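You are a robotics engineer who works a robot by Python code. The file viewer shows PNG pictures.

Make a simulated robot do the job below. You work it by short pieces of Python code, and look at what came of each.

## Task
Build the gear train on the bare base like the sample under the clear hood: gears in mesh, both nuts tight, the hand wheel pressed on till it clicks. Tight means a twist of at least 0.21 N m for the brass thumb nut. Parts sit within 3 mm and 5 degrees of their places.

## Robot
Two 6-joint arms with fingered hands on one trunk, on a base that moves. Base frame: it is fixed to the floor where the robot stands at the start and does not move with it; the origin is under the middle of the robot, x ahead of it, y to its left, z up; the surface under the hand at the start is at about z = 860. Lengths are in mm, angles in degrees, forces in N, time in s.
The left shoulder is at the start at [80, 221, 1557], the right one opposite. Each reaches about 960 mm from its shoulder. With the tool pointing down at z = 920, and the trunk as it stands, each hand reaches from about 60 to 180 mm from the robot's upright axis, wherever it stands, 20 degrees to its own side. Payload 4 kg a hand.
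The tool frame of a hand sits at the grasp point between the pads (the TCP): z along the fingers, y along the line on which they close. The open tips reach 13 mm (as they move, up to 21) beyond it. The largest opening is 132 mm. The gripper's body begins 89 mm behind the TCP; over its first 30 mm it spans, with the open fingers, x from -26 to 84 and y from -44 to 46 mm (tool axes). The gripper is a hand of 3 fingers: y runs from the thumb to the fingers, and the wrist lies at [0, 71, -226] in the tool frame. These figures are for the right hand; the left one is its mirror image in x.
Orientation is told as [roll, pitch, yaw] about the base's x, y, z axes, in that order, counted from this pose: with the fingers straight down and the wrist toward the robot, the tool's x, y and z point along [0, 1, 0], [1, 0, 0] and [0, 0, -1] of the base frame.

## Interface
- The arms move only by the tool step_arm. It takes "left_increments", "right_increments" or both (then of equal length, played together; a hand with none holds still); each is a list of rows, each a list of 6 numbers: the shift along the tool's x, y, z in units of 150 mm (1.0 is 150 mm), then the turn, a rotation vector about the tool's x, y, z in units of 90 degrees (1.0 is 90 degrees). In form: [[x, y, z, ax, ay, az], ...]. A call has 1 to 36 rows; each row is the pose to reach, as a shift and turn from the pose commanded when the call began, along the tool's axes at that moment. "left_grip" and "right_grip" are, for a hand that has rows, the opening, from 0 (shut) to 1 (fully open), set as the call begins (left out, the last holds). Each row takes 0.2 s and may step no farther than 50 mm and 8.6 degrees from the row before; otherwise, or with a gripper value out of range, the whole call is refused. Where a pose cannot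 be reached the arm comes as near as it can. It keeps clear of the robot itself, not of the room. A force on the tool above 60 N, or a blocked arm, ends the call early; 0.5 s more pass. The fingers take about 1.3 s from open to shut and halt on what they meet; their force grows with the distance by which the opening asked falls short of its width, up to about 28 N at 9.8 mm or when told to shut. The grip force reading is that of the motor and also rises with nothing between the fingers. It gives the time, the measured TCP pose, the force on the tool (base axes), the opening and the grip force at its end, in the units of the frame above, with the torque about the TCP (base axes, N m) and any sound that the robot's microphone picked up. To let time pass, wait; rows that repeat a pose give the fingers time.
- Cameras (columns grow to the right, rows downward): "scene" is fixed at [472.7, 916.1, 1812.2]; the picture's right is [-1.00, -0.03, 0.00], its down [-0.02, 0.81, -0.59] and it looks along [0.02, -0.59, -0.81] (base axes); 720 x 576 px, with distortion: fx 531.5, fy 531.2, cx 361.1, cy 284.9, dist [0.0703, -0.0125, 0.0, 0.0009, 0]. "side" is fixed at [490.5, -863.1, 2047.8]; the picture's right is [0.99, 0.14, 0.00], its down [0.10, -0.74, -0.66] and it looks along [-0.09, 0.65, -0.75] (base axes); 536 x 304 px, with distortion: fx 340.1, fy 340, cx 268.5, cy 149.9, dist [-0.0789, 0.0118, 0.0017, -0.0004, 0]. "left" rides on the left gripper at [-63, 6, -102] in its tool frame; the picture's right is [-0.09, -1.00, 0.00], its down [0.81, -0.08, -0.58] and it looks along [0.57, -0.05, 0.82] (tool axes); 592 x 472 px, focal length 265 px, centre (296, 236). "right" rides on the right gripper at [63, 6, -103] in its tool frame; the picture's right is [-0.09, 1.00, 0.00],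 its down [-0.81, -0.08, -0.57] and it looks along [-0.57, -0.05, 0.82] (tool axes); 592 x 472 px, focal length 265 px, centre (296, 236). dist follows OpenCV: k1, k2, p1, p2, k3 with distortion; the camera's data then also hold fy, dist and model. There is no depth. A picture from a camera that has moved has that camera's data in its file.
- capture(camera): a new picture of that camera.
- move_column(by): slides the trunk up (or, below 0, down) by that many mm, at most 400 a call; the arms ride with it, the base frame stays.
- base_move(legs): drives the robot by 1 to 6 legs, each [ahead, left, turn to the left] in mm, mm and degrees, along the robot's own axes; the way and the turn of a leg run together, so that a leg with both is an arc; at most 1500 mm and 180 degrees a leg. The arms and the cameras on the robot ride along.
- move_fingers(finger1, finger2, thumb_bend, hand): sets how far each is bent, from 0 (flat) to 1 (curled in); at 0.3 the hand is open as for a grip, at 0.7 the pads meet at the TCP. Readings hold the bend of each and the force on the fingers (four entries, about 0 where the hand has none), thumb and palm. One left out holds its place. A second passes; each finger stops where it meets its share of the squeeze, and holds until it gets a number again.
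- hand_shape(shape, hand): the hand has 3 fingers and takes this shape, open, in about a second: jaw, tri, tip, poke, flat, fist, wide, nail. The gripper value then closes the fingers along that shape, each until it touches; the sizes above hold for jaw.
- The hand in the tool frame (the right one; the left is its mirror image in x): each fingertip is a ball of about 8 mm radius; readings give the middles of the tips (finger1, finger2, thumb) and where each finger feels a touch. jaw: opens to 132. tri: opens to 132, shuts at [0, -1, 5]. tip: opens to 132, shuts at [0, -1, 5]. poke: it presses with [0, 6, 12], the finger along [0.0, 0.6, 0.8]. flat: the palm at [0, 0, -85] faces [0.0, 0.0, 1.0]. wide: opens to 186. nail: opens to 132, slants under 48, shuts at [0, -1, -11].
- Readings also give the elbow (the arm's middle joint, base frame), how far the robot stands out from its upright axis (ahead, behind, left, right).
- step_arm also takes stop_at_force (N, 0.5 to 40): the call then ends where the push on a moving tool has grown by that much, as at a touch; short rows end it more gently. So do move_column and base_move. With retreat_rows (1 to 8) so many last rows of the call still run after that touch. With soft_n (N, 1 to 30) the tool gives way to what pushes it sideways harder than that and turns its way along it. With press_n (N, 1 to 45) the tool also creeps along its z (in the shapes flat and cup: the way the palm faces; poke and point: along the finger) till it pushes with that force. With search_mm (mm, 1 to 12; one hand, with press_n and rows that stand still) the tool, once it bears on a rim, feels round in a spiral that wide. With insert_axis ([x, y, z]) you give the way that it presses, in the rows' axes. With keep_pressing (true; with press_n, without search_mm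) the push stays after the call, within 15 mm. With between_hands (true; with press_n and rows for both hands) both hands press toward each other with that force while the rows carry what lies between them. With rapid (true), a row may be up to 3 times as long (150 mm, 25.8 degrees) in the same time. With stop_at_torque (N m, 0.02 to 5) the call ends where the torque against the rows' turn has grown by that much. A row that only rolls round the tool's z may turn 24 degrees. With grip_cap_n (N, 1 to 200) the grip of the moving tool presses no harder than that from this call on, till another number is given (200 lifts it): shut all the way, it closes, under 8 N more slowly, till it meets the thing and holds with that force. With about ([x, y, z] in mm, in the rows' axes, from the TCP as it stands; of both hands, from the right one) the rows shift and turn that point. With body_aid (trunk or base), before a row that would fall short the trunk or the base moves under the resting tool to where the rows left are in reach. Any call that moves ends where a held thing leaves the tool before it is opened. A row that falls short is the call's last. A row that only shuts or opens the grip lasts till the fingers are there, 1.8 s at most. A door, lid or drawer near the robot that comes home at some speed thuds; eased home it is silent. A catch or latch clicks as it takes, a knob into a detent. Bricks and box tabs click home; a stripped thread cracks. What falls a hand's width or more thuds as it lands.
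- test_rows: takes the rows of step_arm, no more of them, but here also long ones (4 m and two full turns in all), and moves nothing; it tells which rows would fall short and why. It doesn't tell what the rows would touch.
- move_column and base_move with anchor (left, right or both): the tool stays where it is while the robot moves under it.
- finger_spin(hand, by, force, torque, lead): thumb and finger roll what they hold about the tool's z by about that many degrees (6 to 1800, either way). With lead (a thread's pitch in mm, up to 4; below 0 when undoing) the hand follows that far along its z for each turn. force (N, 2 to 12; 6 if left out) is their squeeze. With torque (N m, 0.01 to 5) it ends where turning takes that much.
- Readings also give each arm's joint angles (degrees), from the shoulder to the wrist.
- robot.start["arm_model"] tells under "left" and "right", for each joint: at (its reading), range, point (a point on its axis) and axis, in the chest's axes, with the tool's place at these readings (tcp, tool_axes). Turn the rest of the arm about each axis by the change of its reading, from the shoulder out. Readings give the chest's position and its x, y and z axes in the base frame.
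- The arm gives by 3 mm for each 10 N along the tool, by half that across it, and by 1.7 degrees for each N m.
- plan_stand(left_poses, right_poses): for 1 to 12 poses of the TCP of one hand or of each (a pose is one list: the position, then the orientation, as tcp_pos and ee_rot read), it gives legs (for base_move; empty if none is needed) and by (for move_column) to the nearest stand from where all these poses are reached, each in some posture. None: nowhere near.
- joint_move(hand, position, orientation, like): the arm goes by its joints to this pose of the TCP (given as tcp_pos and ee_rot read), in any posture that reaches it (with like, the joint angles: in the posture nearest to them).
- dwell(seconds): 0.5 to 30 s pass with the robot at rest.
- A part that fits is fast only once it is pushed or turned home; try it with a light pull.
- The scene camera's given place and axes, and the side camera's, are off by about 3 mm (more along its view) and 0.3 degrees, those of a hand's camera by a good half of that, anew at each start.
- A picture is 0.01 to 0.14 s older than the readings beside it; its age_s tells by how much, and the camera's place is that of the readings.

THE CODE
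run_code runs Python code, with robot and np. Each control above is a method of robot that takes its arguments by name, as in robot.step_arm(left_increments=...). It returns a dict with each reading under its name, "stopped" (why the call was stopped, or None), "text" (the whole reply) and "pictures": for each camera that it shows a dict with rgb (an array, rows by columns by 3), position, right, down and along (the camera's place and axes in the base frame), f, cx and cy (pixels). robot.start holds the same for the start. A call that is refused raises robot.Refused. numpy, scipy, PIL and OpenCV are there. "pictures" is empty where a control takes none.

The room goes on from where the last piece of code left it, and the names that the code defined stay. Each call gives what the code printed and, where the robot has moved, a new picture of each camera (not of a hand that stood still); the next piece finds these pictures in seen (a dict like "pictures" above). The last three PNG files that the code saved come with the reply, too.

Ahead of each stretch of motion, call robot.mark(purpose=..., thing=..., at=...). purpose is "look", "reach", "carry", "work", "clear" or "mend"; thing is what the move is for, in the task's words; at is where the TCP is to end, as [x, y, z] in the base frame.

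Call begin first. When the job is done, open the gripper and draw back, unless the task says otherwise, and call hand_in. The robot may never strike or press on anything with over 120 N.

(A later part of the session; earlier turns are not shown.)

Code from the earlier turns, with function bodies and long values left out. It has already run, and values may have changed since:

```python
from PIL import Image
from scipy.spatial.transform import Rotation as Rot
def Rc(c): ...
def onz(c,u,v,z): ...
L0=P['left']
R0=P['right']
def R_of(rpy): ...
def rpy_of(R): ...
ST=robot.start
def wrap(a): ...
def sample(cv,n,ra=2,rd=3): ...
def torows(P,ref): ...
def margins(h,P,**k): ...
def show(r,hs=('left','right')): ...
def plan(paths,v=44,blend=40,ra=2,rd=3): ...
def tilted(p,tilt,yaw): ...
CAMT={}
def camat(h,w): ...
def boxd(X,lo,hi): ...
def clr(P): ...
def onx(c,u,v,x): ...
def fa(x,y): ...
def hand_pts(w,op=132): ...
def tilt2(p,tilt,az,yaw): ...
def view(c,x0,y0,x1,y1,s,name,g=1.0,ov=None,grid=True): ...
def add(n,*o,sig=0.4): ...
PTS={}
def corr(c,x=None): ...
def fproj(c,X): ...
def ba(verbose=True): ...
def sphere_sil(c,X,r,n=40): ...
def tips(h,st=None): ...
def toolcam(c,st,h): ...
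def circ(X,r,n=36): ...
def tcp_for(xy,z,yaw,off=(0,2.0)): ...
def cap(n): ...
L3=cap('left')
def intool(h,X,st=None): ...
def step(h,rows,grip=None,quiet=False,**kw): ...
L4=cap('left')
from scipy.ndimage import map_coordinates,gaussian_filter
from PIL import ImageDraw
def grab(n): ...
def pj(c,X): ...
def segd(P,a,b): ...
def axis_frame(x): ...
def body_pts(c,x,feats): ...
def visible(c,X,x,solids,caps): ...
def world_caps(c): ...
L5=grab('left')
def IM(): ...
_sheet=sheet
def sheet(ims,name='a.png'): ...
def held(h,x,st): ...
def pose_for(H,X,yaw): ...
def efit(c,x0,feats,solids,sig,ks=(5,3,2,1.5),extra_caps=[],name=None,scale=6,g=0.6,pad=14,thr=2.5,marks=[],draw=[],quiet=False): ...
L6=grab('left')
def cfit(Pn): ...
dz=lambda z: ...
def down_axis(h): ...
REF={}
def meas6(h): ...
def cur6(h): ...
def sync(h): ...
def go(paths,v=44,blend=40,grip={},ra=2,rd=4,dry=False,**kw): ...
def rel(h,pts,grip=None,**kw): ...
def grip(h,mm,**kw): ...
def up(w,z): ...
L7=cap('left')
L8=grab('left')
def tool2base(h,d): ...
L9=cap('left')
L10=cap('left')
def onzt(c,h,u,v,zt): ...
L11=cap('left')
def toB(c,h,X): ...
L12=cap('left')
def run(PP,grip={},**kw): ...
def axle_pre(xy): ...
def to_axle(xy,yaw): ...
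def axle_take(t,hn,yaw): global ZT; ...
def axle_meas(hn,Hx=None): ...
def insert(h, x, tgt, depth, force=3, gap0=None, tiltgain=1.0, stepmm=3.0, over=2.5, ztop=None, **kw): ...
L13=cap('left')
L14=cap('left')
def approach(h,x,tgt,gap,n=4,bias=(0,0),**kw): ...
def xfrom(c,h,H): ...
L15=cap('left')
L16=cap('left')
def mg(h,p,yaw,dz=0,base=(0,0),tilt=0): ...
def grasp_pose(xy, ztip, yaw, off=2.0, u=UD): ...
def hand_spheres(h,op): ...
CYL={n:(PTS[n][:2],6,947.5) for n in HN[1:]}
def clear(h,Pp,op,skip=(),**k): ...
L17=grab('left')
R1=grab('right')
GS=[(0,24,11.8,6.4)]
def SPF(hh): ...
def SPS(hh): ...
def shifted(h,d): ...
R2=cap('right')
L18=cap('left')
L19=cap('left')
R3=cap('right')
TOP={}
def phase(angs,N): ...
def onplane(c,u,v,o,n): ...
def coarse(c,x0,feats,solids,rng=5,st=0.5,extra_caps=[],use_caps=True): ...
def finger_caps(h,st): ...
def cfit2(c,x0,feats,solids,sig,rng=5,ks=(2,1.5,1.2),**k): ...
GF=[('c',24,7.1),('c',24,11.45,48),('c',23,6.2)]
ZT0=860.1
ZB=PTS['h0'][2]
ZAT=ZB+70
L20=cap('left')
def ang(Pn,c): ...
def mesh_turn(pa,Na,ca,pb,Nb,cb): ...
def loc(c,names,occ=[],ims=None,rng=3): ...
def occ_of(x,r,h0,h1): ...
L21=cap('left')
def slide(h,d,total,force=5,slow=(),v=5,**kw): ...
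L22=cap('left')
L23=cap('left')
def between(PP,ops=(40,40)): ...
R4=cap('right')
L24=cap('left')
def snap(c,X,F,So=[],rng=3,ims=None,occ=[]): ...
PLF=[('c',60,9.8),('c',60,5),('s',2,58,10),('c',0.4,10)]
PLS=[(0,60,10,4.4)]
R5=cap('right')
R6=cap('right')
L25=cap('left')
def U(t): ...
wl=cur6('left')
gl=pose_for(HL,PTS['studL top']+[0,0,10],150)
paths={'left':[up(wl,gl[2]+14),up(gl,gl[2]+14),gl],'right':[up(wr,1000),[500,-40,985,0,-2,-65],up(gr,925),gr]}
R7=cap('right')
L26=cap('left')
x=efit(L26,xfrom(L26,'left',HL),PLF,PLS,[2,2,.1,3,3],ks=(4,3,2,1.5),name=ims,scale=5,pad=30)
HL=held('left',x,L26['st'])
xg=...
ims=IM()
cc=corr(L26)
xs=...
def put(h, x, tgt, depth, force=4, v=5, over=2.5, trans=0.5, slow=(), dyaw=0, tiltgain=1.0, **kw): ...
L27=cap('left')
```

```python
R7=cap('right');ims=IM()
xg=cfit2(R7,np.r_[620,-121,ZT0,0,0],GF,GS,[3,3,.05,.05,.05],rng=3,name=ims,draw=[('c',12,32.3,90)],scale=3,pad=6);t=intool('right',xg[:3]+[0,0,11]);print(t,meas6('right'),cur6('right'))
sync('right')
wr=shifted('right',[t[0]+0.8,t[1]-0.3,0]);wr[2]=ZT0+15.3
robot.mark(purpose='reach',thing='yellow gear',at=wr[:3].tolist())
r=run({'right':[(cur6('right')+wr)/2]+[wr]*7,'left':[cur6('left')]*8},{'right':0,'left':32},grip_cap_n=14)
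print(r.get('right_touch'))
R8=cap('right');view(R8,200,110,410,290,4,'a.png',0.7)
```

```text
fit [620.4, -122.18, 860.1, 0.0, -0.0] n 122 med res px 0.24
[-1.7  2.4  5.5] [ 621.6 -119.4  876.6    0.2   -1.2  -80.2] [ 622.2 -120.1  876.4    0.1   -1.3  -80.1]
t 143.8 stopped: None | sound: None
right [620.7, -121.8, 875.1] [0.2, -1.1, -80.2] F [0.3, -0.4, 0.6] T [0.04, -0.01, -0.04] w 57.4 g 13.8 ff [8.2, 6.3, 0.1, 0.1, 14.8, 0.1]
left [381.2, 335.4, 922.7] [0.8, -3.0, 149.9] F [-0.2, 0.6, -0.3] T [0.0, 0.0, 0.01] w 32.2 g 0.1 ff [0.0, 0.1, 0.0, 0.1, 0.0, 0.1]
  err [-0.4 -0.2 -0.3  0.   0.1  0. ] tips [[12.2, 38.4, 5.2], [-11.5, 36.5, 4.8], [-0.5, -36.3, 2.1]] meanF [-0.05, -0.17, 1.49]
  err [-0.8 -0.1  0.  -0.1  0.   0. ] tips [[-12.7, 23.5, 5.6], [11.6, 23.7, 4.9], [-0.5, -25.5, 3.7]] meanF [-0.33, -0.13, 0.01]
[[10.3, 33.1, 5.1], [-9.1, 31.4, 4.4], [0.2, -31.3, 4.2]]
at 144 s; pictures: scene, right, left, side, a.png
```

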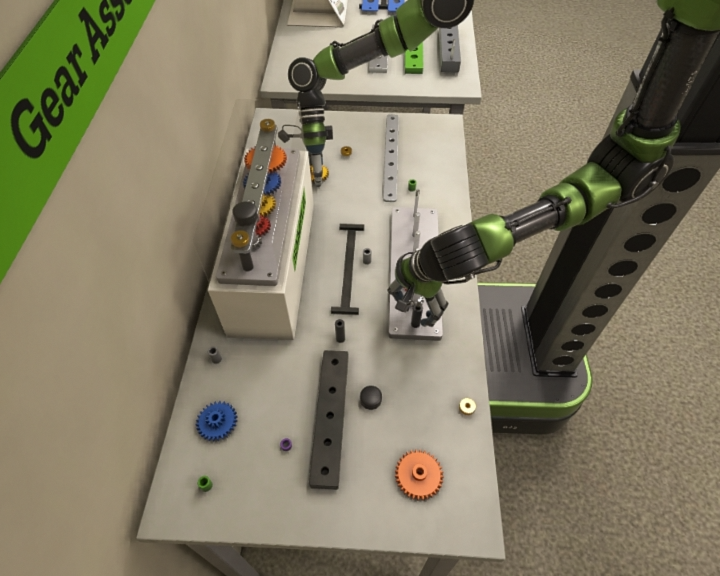

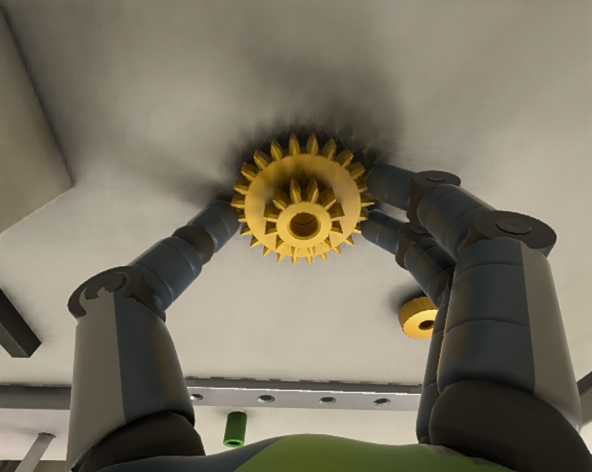

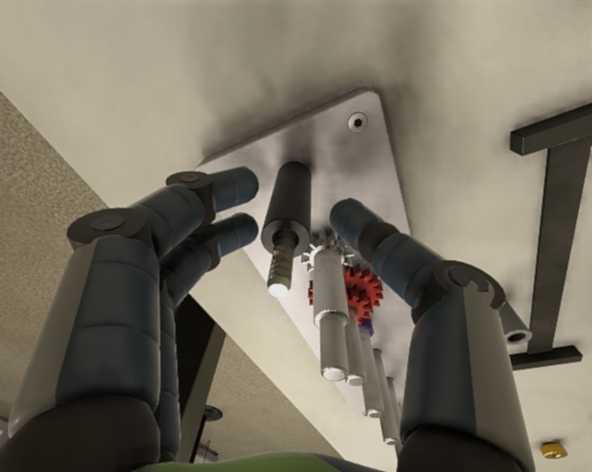

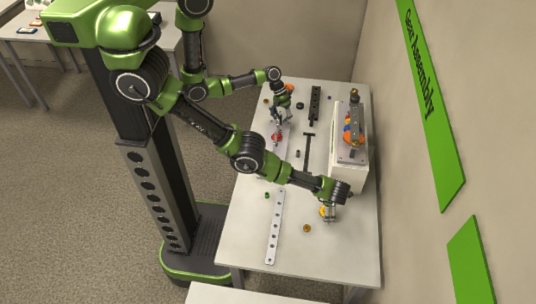

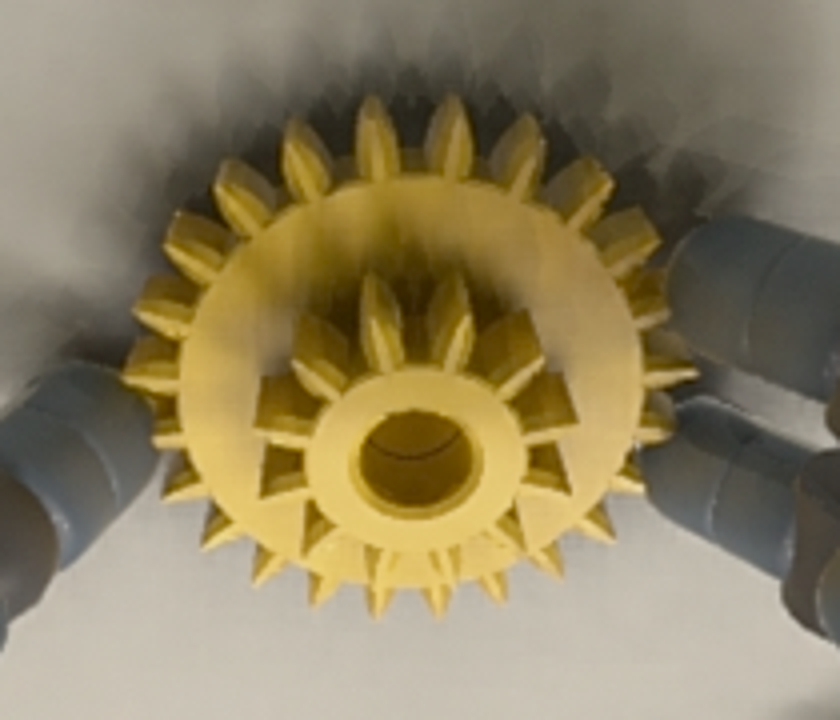

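```python
def GFN(N): return [('c',24,7.1),('c',24,11.45,48),('c',23,6.2),('c',12,1.25*N-3.5,N*4)]
def GSN(N): return [(12,24,15.5,6.4),(0,12,1.25*N-3.7,6.4)]
def tooth_phase(c,x,N,s,ims=None,extra_caps=[],solids=[],scale=4):
    cc=corr(c);o,a,b,u=axis_frame(x);img=c['rgb'].astype(float);rp=1.25*N
    t=np.linspace(0,2*np.pi,N*24,endpoint=False)
    def ring(r,s_=s): return o+s_*u+r*(np.outer(np.cos(t),a)+np.outer(np.sin(t),b))
    def samp(X):
        p=pj(cc,X);return np.stack([map_coordinates(img[...,j],[p[:,1],p[:,0]],order=1,mode='nearest') for j in range(3)],-1)
    ok=visible(cc,ring(rp),x,solids,world_caps(c)+list(extra_caps));ref=samp(ring(rp-4.8))
    sg=-np.mean([np.linalg.norm(samp(ring(r))-ref,axis=1) for r in np.linspace(rp-2.2,rp+0.8,5)],0)
    from scipy.ndimage import uniform_filter1d,minimum_filter1d
    ok=minimum_filter1d(ok.astype(float),12,mode='wrap');w=uniform_filter1d(ok,24,mode='wrap')*ok
    sg=sg-uniform_filter1d(sg,24,mode='wrap');sg/=np.sqrt(uniform_filter1d(sg**2,48,mode='wrap'))+1
    z=(w*sg*np.exp(1j*N*t)).sum()/w.sum();ph=np.degrees(np.angle(z))/N
    if ims is not None:
        tt=np.radians(ph+np.arange(N)*360/N);X=np.vstack([o+s*u+r*(np.outer(np.cos(tt),a)+np.outer(np.sin(tt),b)) for r in (rp-1,rp+2.2)]);p=pj(cc,X)
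        x0,y0=np.maximum(p.min(0)-8,0).astype(int);x1,y1=np.minimum(p.max(0)+8,[591,471]).astype(int)
        im=Image.fromarray((255*(c['rgb'][y0:y1,x0:x1]/255.)**0.7).astype(np.uint8)).resize(((x1-x0)*scale,(y1-y0)*scale),Image.BICUBIC);d=ImageDraw.Draw(im);q=(p-[x0,y0]+.5)*scale-.5
        for i in range(N): d.line([tuple(q[i]),tuple(q[i+N])],fill=(0,255,255) ,width=1)
        ims.append(im)
    print('  phase %.2f quality %.2f'%(ph,abs(z)));return ph
ims=IM()
xg=cfit2(R8,np.r_[620.4,-122.5,ZT0,0,0],GFN(24),GSN(24),[3,3,.3,2,2],rng=3,name=ims,draw=[('c',0,32.3,90)],scale=4,pad=6)
HR=held('right',xg,R8['st']);print(HR[0],np.round(HR[1],3).tolist())
ph=tooth_phase(R8,xg,24,12,ims,solids=GSN(24));PHR=ph-R8['st']['right_ee_rot'][2]
xr=np.r_[PTS['h1'][:2]+[0.4,0.3],ZB,0,0];pr_=tooth_phase(R6,xr,12,24,ims,solids=[(0,70,6.5)],scale=6)
sheet(ims)
yaw=-35;tn=mesh_turn(pr_,12,PTS['h1'],PHR+yaw,24,PTS['h2']);print('turn',tn);yaw+=tn
wl=cur6('left');wr=cur6('right')
CYL['studL']=(PTS['studL top'][:2],4,965);CYL['pil1']=(PTS['studL top'][:2],10,939)
gr=pose_for(HR,TOP['h2']+[0,0,9],yaw);gl=grasp_pose(PTS['pillar2 top'],901,150,1.5,U(0.055))
paths={'left':[up(wl,1000),up(gl,1000)+[-20,0,0,0,0,0],up(gl,945),gl],'right':[up(wr,940)+[-10,0,0,0,0,0],[490,-10,1000,0,-1.2,-60],up(gr,1000),gr]}
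PP=go(paths,blend=[22,40,20],v=38,rd=5,dry=True);clear('left',PP['left'],36,skip=['pil2']);clear('right',PP['right'],58);between(PP)
gf=gr+dz(-67);REF_=REF['right'].copy();REF['right']=gr;clear('right',[gf],70,skip=['h2']);REF['right']=REF_;print(margins('right',[gf]))
```

```text
fit [622.13, -123.59, 860.73, 0.47, -0.41] n 204 med res px 0.26
[ 1.1  1.7 14.4] [0.01, 0.028, -1.0]
  phase -2.87 quality 0.55
  phase 11.73 quality 0.29
turn 2.772218145662275
left 17 margins [39, 37, 34, 31, 30, 30, 31, 31, 32, 34, 37, 40, 43, 45, 47, 48, 48]
right 17 margins [17, 27, 24, 19, 16, 13, 10, 9, 9, 10, 10, 11, 12, 12, 14, 15, 16]
left clearance {'studL': 15.3, 'pil1': 9.4}
right clearance {'hood': 17.0, 'table': 6.4, 'h3': 24.8}
between hands 82
right clearance {'h3': 18.5}
[26]
at 144 s; pictures: a.png
```

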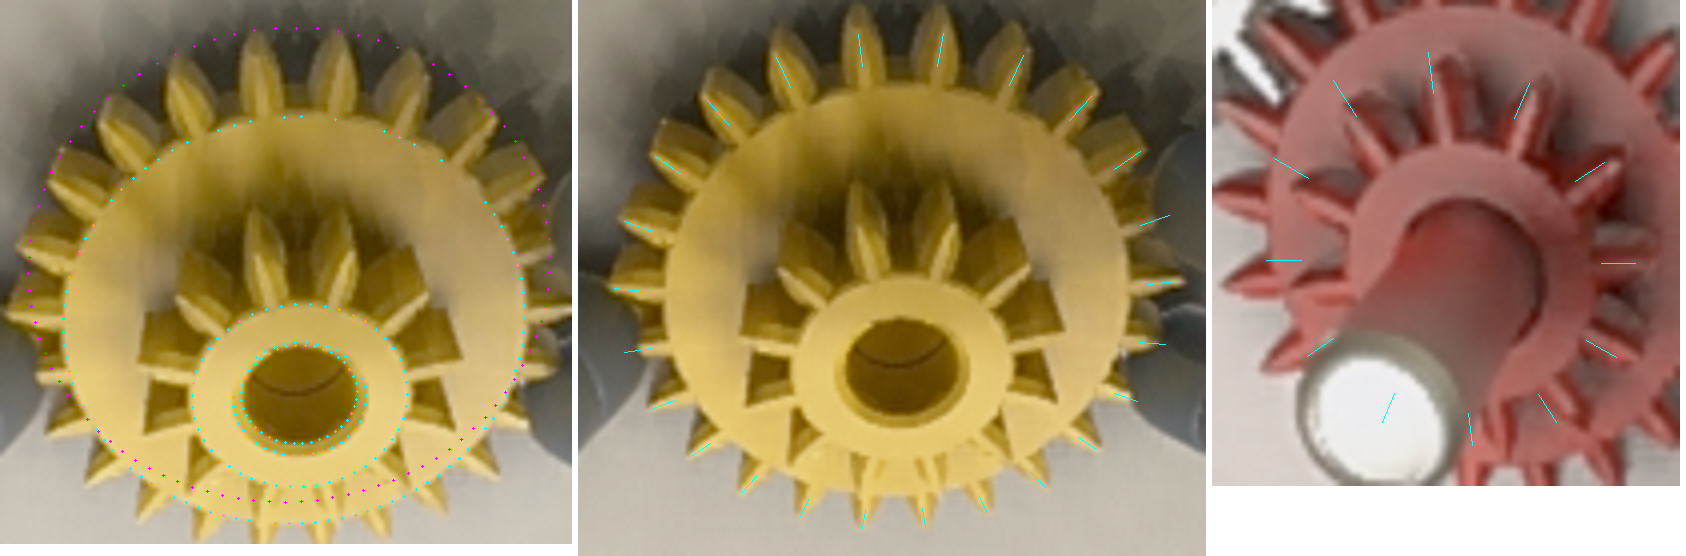

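```python
robot.mark(purpose='carry',thing='yellow gear',at=gr[:3].tolist())
r=go(paths,blend=[22,40,20],v=36,rd=5,grip={'left':36})
R9=cap('right');L28=cap('left');ims=IM()
xg=cfit2(R9,xfrom(R9,'right',HR),GFN(24),GSN(24),[2,2,.3,2,2],rng=1.5,name=ims,scale=3,pad=6)
HR=held('right',xg,R9['st']);print(HR[0],np.round(HR[1],3).tolist())
phy=tooth_phase(R9,xg,24,12,ims,solids=GSN(24),scale=3)
oc=occ_of(xg,32,5,8)+occ_of(xg,20,5,20)
off=loc(R9,['h0','h1'],oc,ims)
xr=cfit2(R9,np.r_[PTS['h1'][:2]+off,ZB,0,0],[('c',24,11.45,48),('c',12,21.5,60),('c',24,7.0)],GSN(20)+[(24,70,6.3)],[2,2,.05,.05,.05],rng=2,name=ims,scale=5,pad=4,extra_caps=oc);print('red off',xr[:2]-PTS['h1'][:2])
pr_=tooth_phase(R9,xr,12,24,ims,solids=[(0,70,6.5)],extra_caps=oc,scale=6);pr20=tooth_phase(R9,xr,20,12,None,solids=GSN(20)+[(0,70,6.5)],extra_caps=oc)
print('turn',mesh_turn(pr_,12,PTS['h1'],phy,24,PTS['h2']));sheet(ims)
```

```text
t 148.8 stopped: None | sound: None
left [535.7, 363.9, 903.3] [-0.1, -3.3, 150.0] F [0.3, 1.0, 0.3] T [0.0, 0.01, 0.01] w 35.8 g 0.0 ff [0.0, 0.0, 0.0, 0.0, 0.0, 0.1]
right [372.9, 195.8, 970.7] [0.1, -1.6, -32.4] F [0.3, -0.6, 0.1] T [0.02, -0.02, -0.01] w 57.2 g 14.1 ff [8.2, 6.4, 0.1, 0.0, 13.5, 0.0]
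  err [ 0.4 -1.6 -2.1 -0.1 -0.2  0. ] tips [[-12.1, 25.9, 5.6], [12.4, 25.4, 4.8], [-0.8, -27.2, 4.3]] meanF None
  err [-0.4 -1.  -1.1 -0.5 -0.  -0.2] tips [[12.2, 38.4, 5.2], [-11.5, 36.5, 4.8], [-0.5, -36.3, 2.1]] meanF None
  fit [373.73, 195.65, 956.87, 0.28, 0.44] n 184 med res px 0.35
[ 0.3  0.4 13.8] [0.011, 0.028, -1.0]
  phase -0.43 quality 0.58
   h0 [-0.48, -0.9]
   h1 [-0.05, -1.0]
  fit [376.54, 240.83, 878.48, 0.0, 0.0] n 108 med res px 0.23
red off [-0.3 -0.9]
  phase -13.16 quality 0.40
  phase -4.37 quality 0.35
turn -2.0222444619961433
at 149 s; pictures: scene, right, left, side
```

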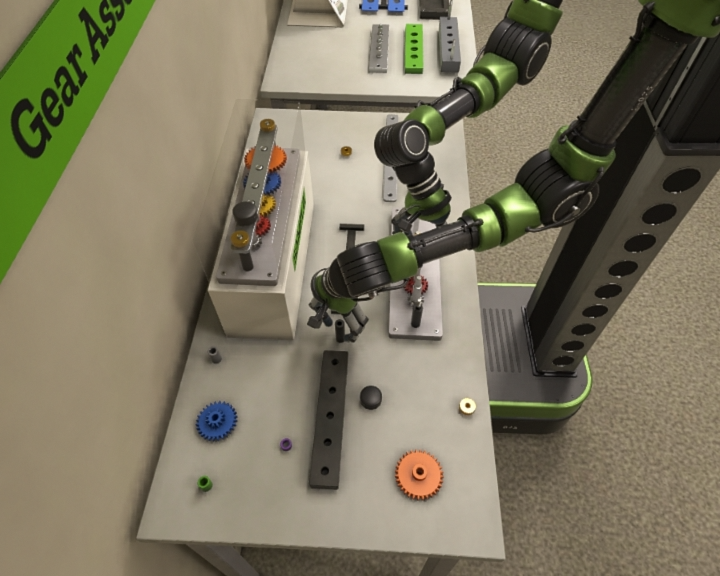

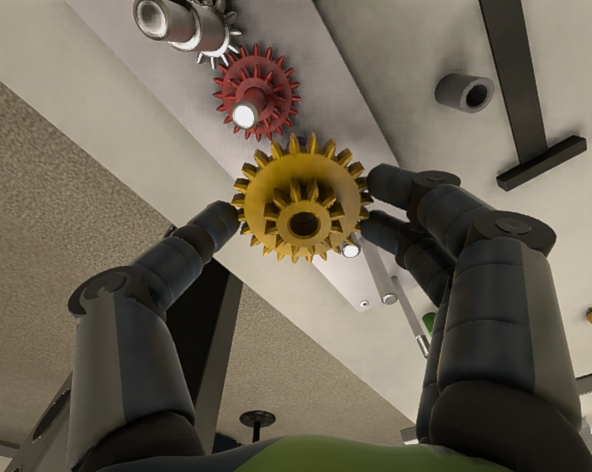

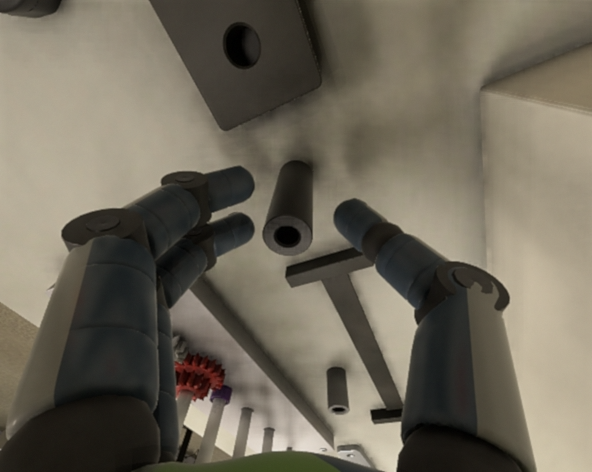

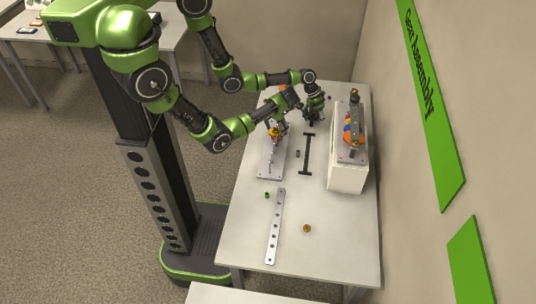

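```python
_sheet([i for i in ims if i is not None][:2],'a.png');_sheet([i for i in ims if i is not None][2:],'b.png')
for c in (R1,R2,R4,R6,R7,R8,R9,L17,L18,L20,L21,L26,L28):
    h=c['cam'];st=c['st'];R=R_of(st[h+'_ee_rot']);print(h,np.round(R.T@(c['position']-st[h+'_tcp_pos']),2).tolist(),np.round(np.degrees(Rot.from_matrix(Rc(c)@R@CAMT[h][1].T).as_rotvec()),2).tolist(),c['age_s'])
```

```text
right [62.7, 5.25, -102.69] [0.06, -0.02, 0.11] 0.042
right [61.39, 3.98, -102.82] [0.02, -0.13, 0.17] 0.039
right [63.34, 5.71, -102.06] [0.06, 0.14, -0.02] 0.025
right [63.57, 6.67, -101.22] [0.21, 0.12, -0.03] 0.035
right [61.4, 7.1, -101.96] [0.04, -0.05, 0.1] 0.044
right [63.61, 6.5, -102.27] [0.16, -0.04, 0.13] 0.043
right [62.41, 5.21, -103.39] [0.0, 0.02, 0.11] 0.022
left [-63.95, 6.51, -101.95] [0.08, -0.06, 0.08] 0.052
left [-61.46, 6.85, -102.03] [-0.26, -0.11, 0.04] 0.049
left [-62.5, 6.88, -101.75] [-0.08, -0.12, 0.09] 0.044
left [-63.07, 6.07, -101.36] [0.0, -0.11, 0.07] 0.044
left [-61.01, 5.64, -102.04] [0.01, -0.11, 0.14] 0.042
left [-62.9, 6.77, -104.07] [0.14, 0.0, -0.03] 0.032
at 149 s; pictures: a.png, b.png
```

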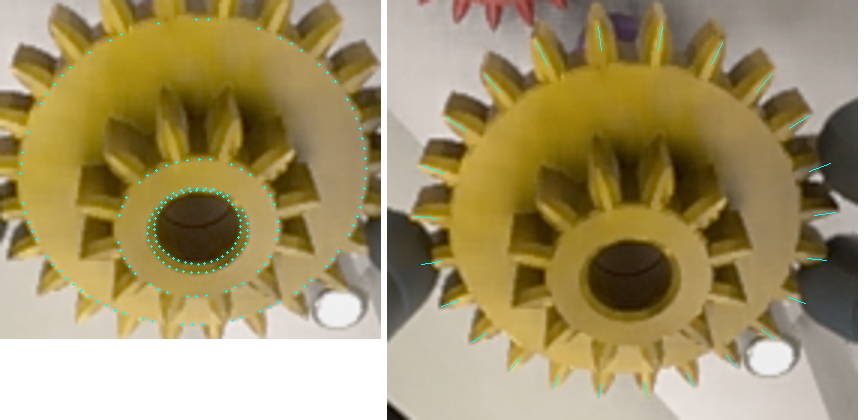

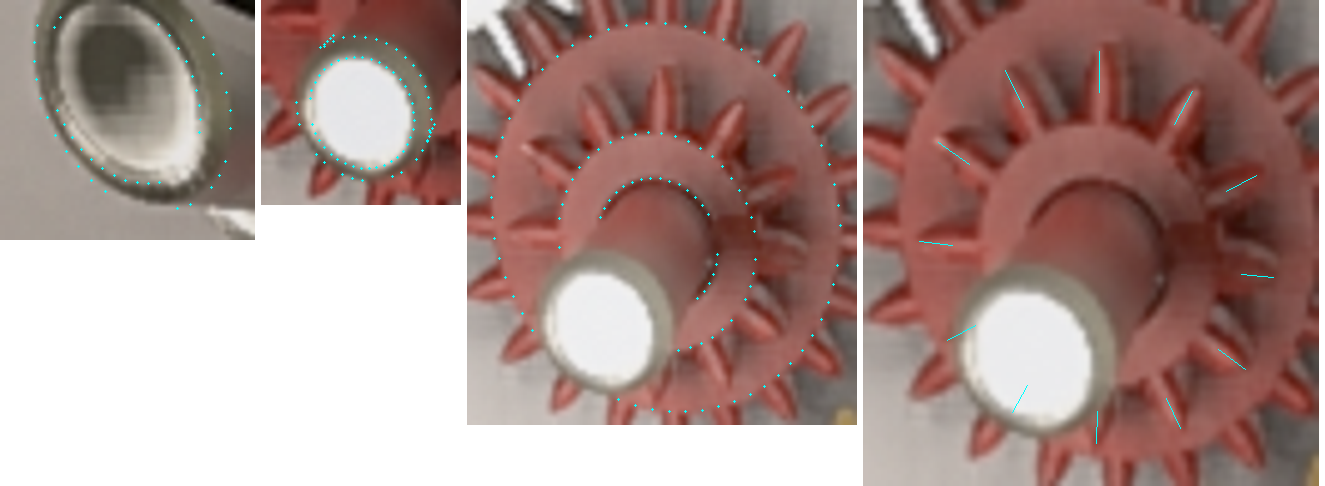

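```python
MT={}
for h,cs in (('right',(R0,R1,R2,R3,R4,R5,R6,R7,R8,R9)),('left',(L0,L3,L4,L5,L6,L7,L8,L9,L10,L11,L12,L13,L14,L15,L16,L17,L18,L19,L20,L21,L22,L23,L24,L25,L26,L27,L28))):
    ts=[];Ms=[]
    for c in cs:
        st=c.get('st',robot.start);R=R_of(st[h+'_ee_rot']);ts.append(R.T@(c['position']-st[h+'_tcp_pos']));Ms.append(Rc(c)@R)
    MT[h]=(np.mean(ts,0),Rot.from_matrix(np.array(Ms)).mean().as_matrix());print(h,np.round(MT[h][0],2).tolist(),np.round(np.std(ts,0),2).tolist())
def fuse(c):
    h=c['cam']
    if h not in MT or c.get('fused'): return c
    c=dict(c);st=dict(c['st']);t,M=MT[h];R1_=R_of(st[h+'_ee_rot']);R2_=Rc(c).T@M;R=Rot.from_matrix(np.array([R1_,R2_])).mean().as_matrix()
    p=(np.array(st[h+'_tcp_pos'])+c['position']-R@t)/2
    st[h+'_tcp_pos']=p;st[h+'_ee_rot']=rpy_of(R);c['st']=st;c['position']=p+R@t;c['right'],c['down'],c['along']=M@R.T;c['fused']=True;return c
_cap=cap
def cap(n):
    c=fuse(_cap(n))
    if n in MT:
        ST[n+'_tcp_pos']=c['st'][n+'_tcp_pos'];ST[n+'_ee_rot']=c['st'][n+'_ee_rot'];FU[n]=(ST['time_s'],c['st'][n+'_tcp_pos'],c['st'][n+'_ee_rot'])
    return c
FU={}
def cur(h):
    if h in FU and FU[h][0]==ST['time_s']: return np.array(FU[h][1]),np.array(FU[h][2])
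    return np.array(ST[h+'_tcp_pos'],float),np.array(ST[h+'_ee_rot'],float)
R9=cap('right');L28=cap('left')
xg=cfit2(R9,xg,GFN(24),GSN(24),[2,2,.3,2,2],rng=1.5);HR=held('right',xg,R9['st']);print(HR[0],np.round(HR[1],3).tolist())
phy=tooth_phase(R9,xg,24,12,None,solids=GSN(24))
off=loc(R9,['h1','h3','h4'],oc)
xr=cfit2(R9,xr,[('c',24,11.45,48),('c',12,21.5,60),('c',24,7.0)],GSN(20)+[(24,70,6.3)],[2,2,.05,.05,.05],rng=2,extra_caps=oc);print('red off',xr[:2]-PTS['h1'][:2])
def spokes(x,ph,N,s):
    t=np.radians(ph+np.arange(N)*360/N);return np.vstack([x[:3]+np.c_[r*np.cos(t),r*np.sin(t),s+0*t] for r in np.linspace(1.25*N-3,1.25*N+2.3,5)])
view(corr(R9),205,35,310,145,9,'a.png',0.7,[spokes(xr,-16.4,12,24),spokes(xr,-4.4,20,12)])
```

```text
right [63.11, 5.78, -102.44] [1.11, 0.97, 0.59]
left [-62.24, 5.94, -102.34] [0.85, 0.85, 0.68]
  fit [374.47, 196.39, 957.35, 0.14, 0.08] n 202 med res px 0.29
[ 1.6  0.9 13.8] [0.005, 0.029, -1.0]
  phase -0.46 quality 0.58
   h1 [0.4, -0.88]
   h3 [0.4, -1.19]
   h4 [0.23, -2.48]
  fit [377.01, 240.85, 878.48, 0.0, 0.0] n 109 med res px 0.25
red off [ 0.2 -0.9]
at 149 s; pictures: a.png
```

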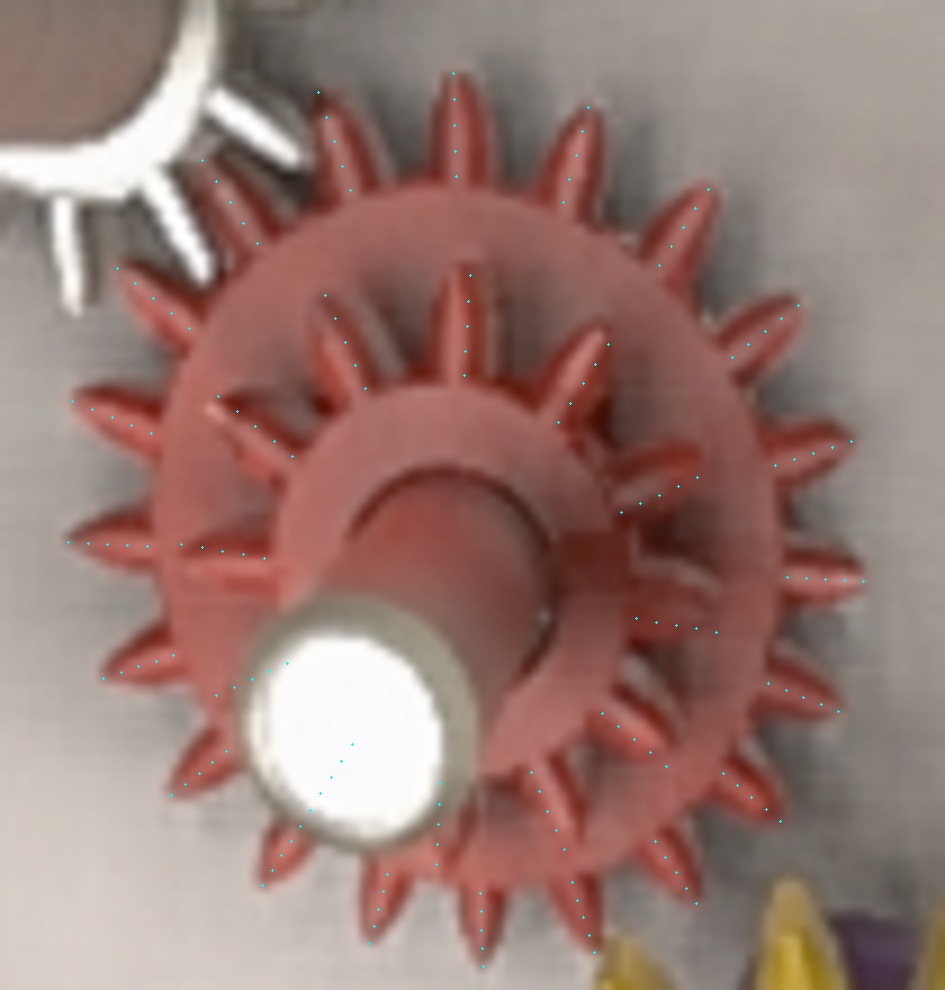

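```python
tn=mesh_turn(-14.5,12,PTS['h1'],phy,24,PTS['h2']);print(tn)
robot.mark(purpose='carry',thing='yellow gear',at=[375,196,904])
r=put('right',xg,TOP['h2']+[0.35,-0.95,0],ZAT-ZB-12,force=5,dyaw=tn,slow=(46,))
R10=cap('right');print(xfrom(R10,'right',HR));view(R10,150,50,410,300,4,'a.png',0.7)
```

```text
-1.3229544249053626
shift [ 1.3 -1.  -0.1  0.1 -0.1 -1.3] gap 8.9 expect z 904.4 20
t 153.2 stopped: None | sound: None
right [375.3, 196.2, 904.1] [0.5, -1.7, -33.5] F [-0.5, -0.7, 4.1] T [-0.03, -0.01, 0.01] w 57.1 g 14.2 ff [8.1, 7.4, 0.0, 0.1, 14.3, 0.1]
  err [ 0.9  0.8  2.2 -0.  -0.   0.1] tips [[12.2, 38.4, 5.2], [-11.5, 36.5, 4.8], [-0.5, -36.3, 2.1]] meanF None
[376.6 196.7 890.4  -0.2  -0.2]
at 153 s; pictures: scene, right, side, a.png
```

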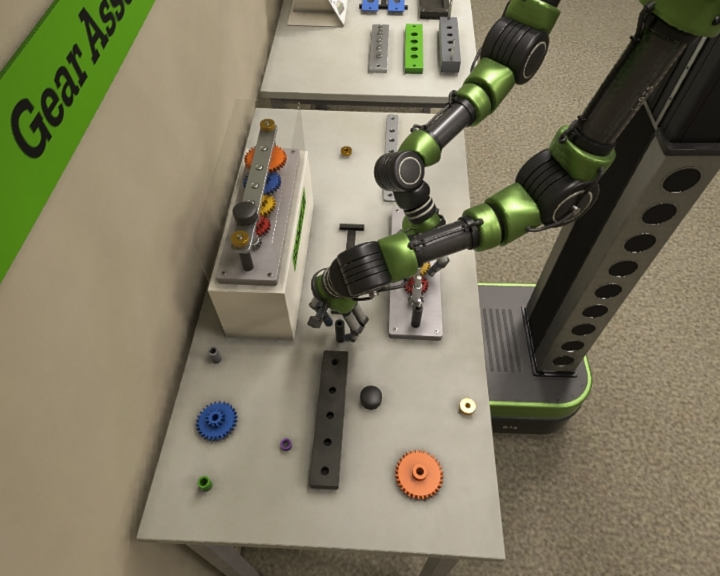

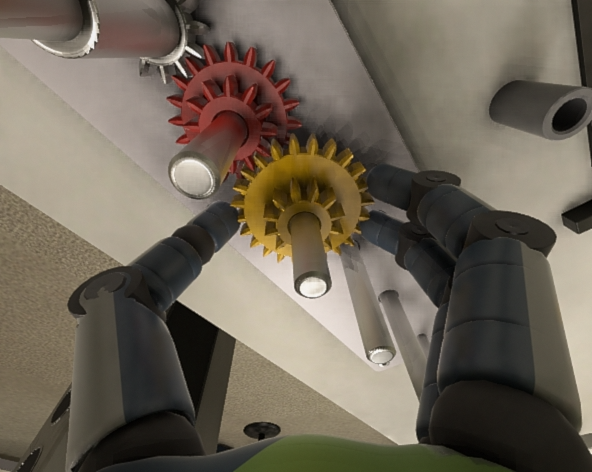

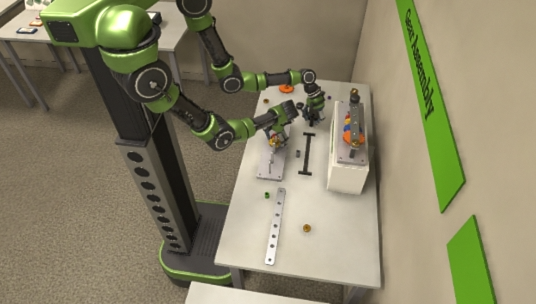

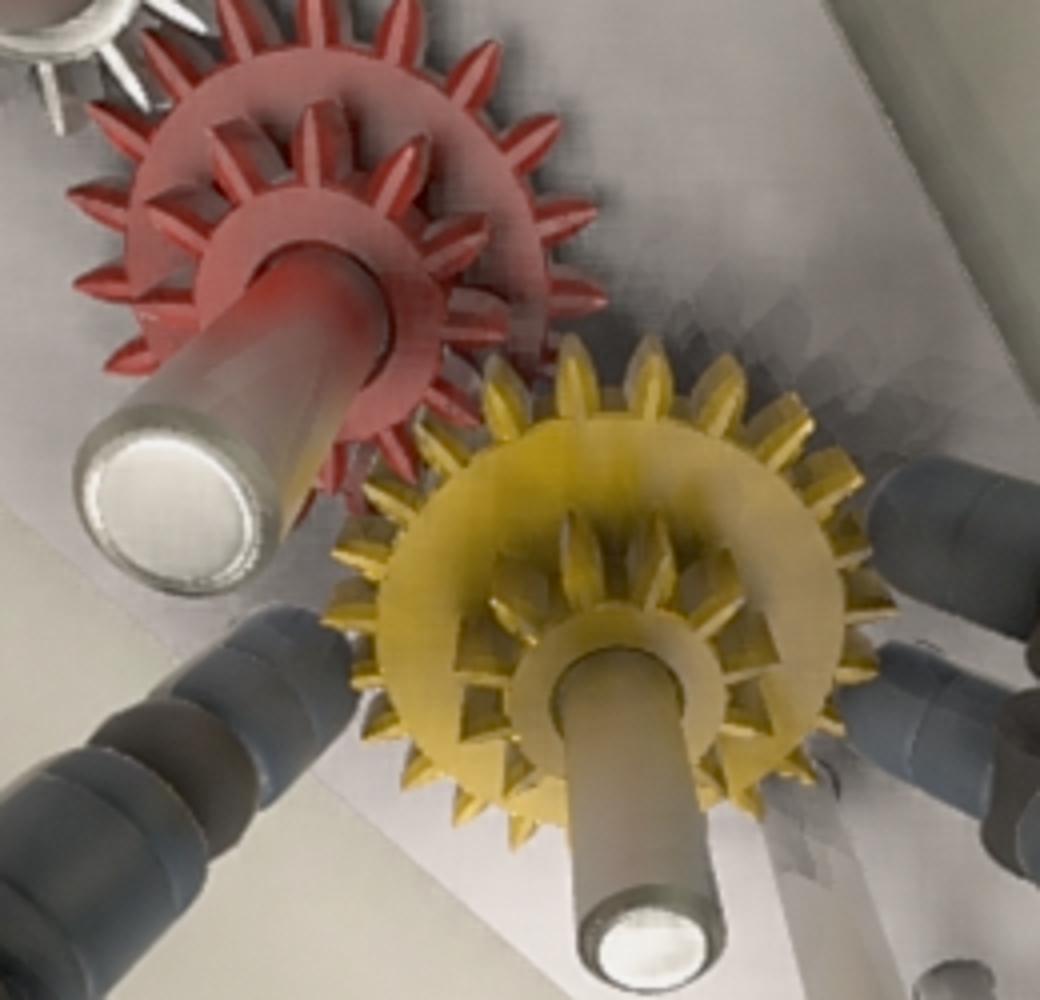

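```python
robot.mark(purpose='clear',thing='yellow gear',at=[375,196,985])
sync('right')
r=grip('right',70,quiet=True);R11=cap('right');sync('right')
wr=cur6('right');gr=grasp_pose(PTS['greenR'],ZT0+17,-65,1.0,U(0.06))
paths={'right':[up(wr,1000),up(gr,1000)+[0,30,0,0,0,0],up(gr,925),gr]}
PP=go(paths,blend=[25,45,20],v=40,rd=5,dry=True);clear('right',PP['right'][:5],70,skip=['h2']);clear('right',PP['right'],40,skip=['h2','greenR'])
robot.mark(purpose='reach',thing='green spacer',at=gr[:3].tolist())
def go2(paths,n1,grip2,**k):
    # same path in two calls, so that the opening changes only after the first n1 rows
    kk={a:k.pop(a) for a in('v','blend','ra','rd') if a in k};PP=plan(paths,**kk);run({h:P_[:n1] for h,P_ in PP.items()},quiet=True);return run({h:P_[n1:] for h,P_ in PP.items()},grip2,**k)
r=go({'right':[up(wr,1000)+[0,-10,0,0,0,0],up(gr,1000)+[0,30,0,0,0,0],up(gr,925),gr]},blend=[25,45,20],v=40,rd=5,grip={'right':70})
def tube_pre(h,xy,hh,ztip,F=None,So=None):
    c=cap(h);ims=IM();x=cfit2(c,np.r_[xy[:2],ZT0,0,0],F or SPF(hh),So or SPS(hh),[3,3,.05,.1,.1],rng=4,name=ims,scale=5);sheet(ims)
    t=intool(h,x[:3]+[0,0,ztip],c['st']);print('in tool',t);return x,t
xs,t=tube_pre('right',PTS['greenR'],24,17)
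```

```text
right 15 margins [24, 21, 15, 12, 12, 11, 11, 11, 10, 12, 15, 18, 20, 22, 23]
right clearance {'h3': 18.6}
right clearance {'table': 8.7, 'h3': 14.6}
t 158.4 stopped: None | sound: None
right [374.8, -80.0, 877.0] [0.2, -3.4, -65.1] F [-0.1, 0.4, 1.0] T [-0.03, -0.02, -0.04] w 69.0 g 0.1 ff [0.0, 0.0, 0.1, 0.0, 0.0, 0.1]
  err [ 0.2 -1.  -4.5  0.2  0.  -0.1] tips [[12.2, 43.0, 4.5], [-12.5, 43.8, 5.3], [-0.1, -43.7, 3.9]] meanF None
  fit [375.19, -79.87, 860.09, -0.02, -0.01] n 126 med res px 0.23
in tool [0.8 0.8 0.8]
at 158 s; pictures: scene, right, side, a.png
```

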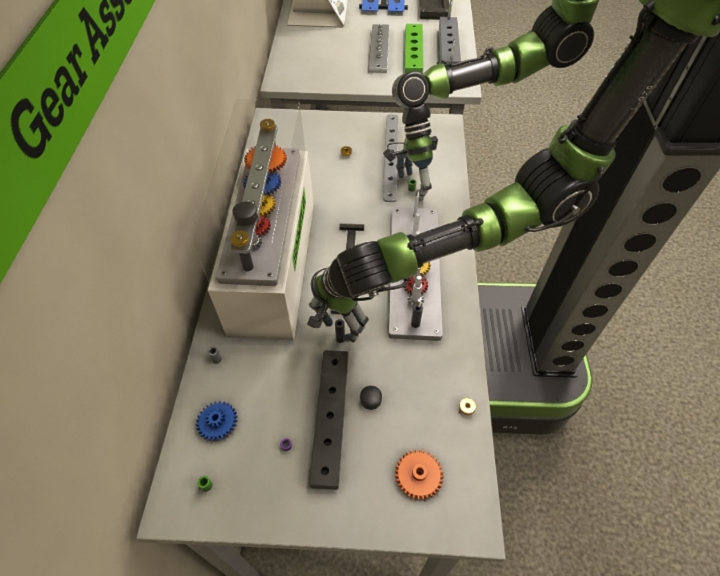

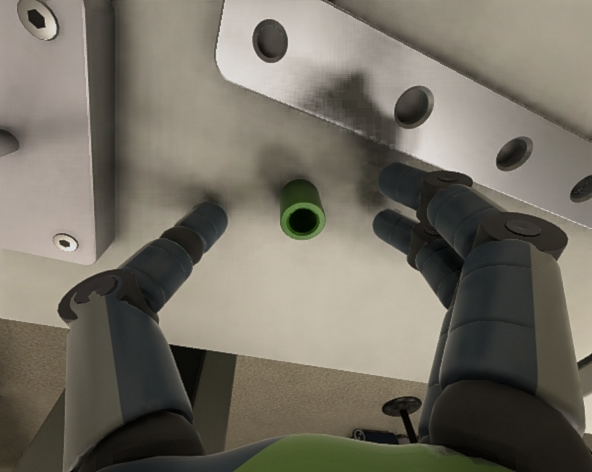

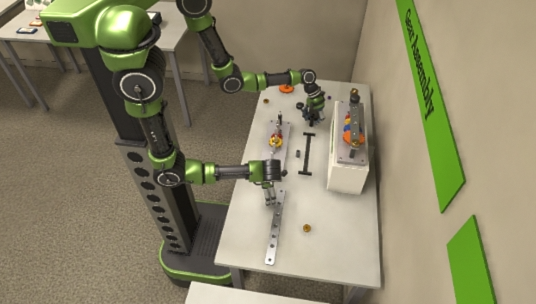

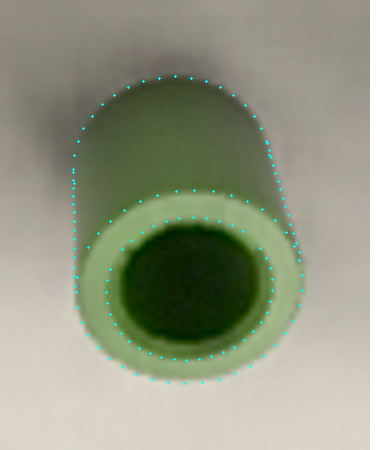

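```python
def tube_close(h,t,ztcp=None,capn=10,yoff=0.8,rows=9):
    sync(h) if np.abs((meas6(h)-cur6(h))[:3]).max()>2.5 else None
    w=shifted(h,[t[0],t[1]-yoff,0])
    if ztcp: w[2]=ztcp
    r=run({h:[(cur6(h)+w)/2]+[w]*(rows-1)},{h:0},grip_cap_n=capn);print(r.get(h+'_touch'));return r
def tube_held(h,x0,hh,F=None,So=None,ims=None,zs=.1,rng=2.5):
    c=cap(h);x=cfit2(c,x0,F or SPF(hh),So or SPS(hh),[2,2,zs,3,3],rng=rng,ks=(3,2,1.5),name=ims,scale=5,pad=20);H=held(h,x,c['st']);print('held',H[0],np.round(H[1],3).tolist());return c,x,H
tube_close('right',t,ztcp=881,rows=11)
ims=IM();c,x,HR=tube_held('right',xs,24,ims=ims)
wr=cur6('right');gr=pose_for(HR,TOP['h3']+[0,0,9],-32)
paths={'right':[up(wr,1010)+[0,15,0,0,0,0],up(gr,1005)+[0,-20,0,0,0,0],gr]}
PP=go(paths,blend=[45,25],v=38,rd=5,dry=True);clear('right',PP['right'],14,skip=['greenR'])
print(PP['right'][:,:3].round().tolist());sheet(ims)
```

```text
t 163.2 stopped: None | sound: None
right [374.8, -79.2, 879.8] [0.2, -3.4, -65.1] F [-0.8, -0.4, -0.3] T [0.01, -0.03, 0.01] w 11.6 g 9.6 ff [5.0, 5.3, 0.0, 0.0, 9.3, 0.1]
  err [-0.6 -0.2 -1.2  0.1  0.  -0.1] tips [[12.3, 12.8, 5.3], [-12.3, 12.3, 5.1], [0.1, -13.8, 4.8]] meanF [0.1, 0.18, -0.04]
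[[7.1, 9.9, 5.1], [-7.0, 7.8, 4.6], [-1.2, -8.3, 4.2]]
  fit [374.68, -81.52, 860.11, -0.84, -1.42] n 102 med res px 0.21
held [-1.   0.7 19.7] [-0.02, 0.076, -0.997]
right 13 margins [22, 19, 14, 10, 7, 7, 6, 6, 5, 6, 8, 10, 11]
right clearance {'table': 11.5, 'h3': 19.2}
[[375.0, -78.0, 892.0], [375.0, -75.0, 916.0], [375.0, -71.0, 952.0], [375.0, -64.0, 987.0], [375.0, -37.0, 1009.0], [374.0, -1.0, 1008.0], [374.0, 35.0, 1007.0], [374.0, 71.0, 1007.0], [373.0, 101.0, 1006.0], [373.0, 124.0, 1002.0], [373.0, 138.0, 991.0], [373.0, 146.0, 982.0], [373.0, 149.0, 977.0]]
at 163 s; pictures: scene, right, side, a.png
```

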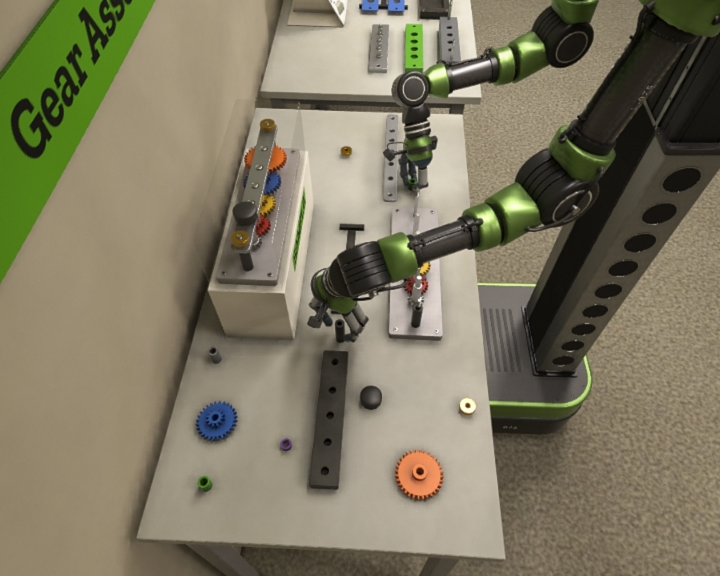

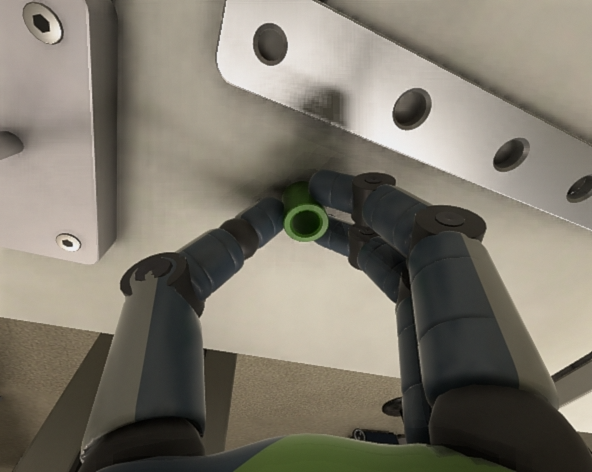

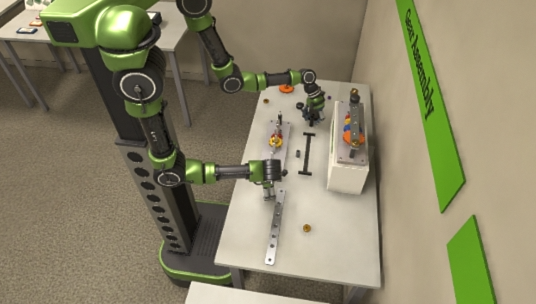

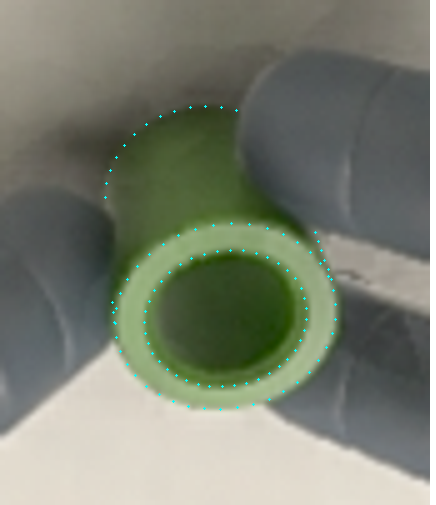

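```python
robot.mark(purpose='carry',thing='green spacer',at=gr[:3].tolist())
r=go(paths,blend=[45,25],v=36,rd=5)
def hover_meas(h,H,hh,lands,F=None,So=None,r=10):
    ims=IM();c=cap(h);x=efit(c,xfrom(c,h,H),F or SPF(hh),So or SPS(hh),[2,2,.1,3,3],ks=(3,2,1.5),name=ims,scale=5,pad=25);H=held(h,x,c['st']);print('held',H[0],np.round(H[1],3).tolist())
    off=loc(c,lands,occ_of(x,r,0,hh),ims);sheet(ims);return c,x,H,off
c,x,HR,off=hover_meas('right',HR,24,['h3f','h2','h1']);print(off,x,TOP['h3'])
```

```text
t 166.4 stopped: None | sound: None
right [374.2, 151.3, 976.2] [-1.2, -4.2, -31.9] F [0.2, -0.8, -0.5] T [-0.02, -0.01, 0.03] w 11.6 g 9.9 ff [5.3, 5.9, 0.1, 0.0, 8.7, 0.1]
  err [ 1.1  2.  -0.8 -0.   0.2  0.1] tips [[12.3, 12.8, 5.3], [-12.3, 12.3, 5.1], [0.1, -13.8, 4.8]] meanF None
  fit [374.96, 147.94, 957.32, 0.16, 0.0] n 103 med res px 0.12
held [-0.9  0.9 19.7] [-0.02, 0.076, -0.997]
   h3f [0.84, 0.96]
   h2 [1.47, 0.07]
   h1 [0.84, 0.7]
[0.8 0.7] [375.  147.9 957.3   0.2   0. ] [374.2 146.9 948.5]
at 166 s; pictures: scene, right, side, a.png
```

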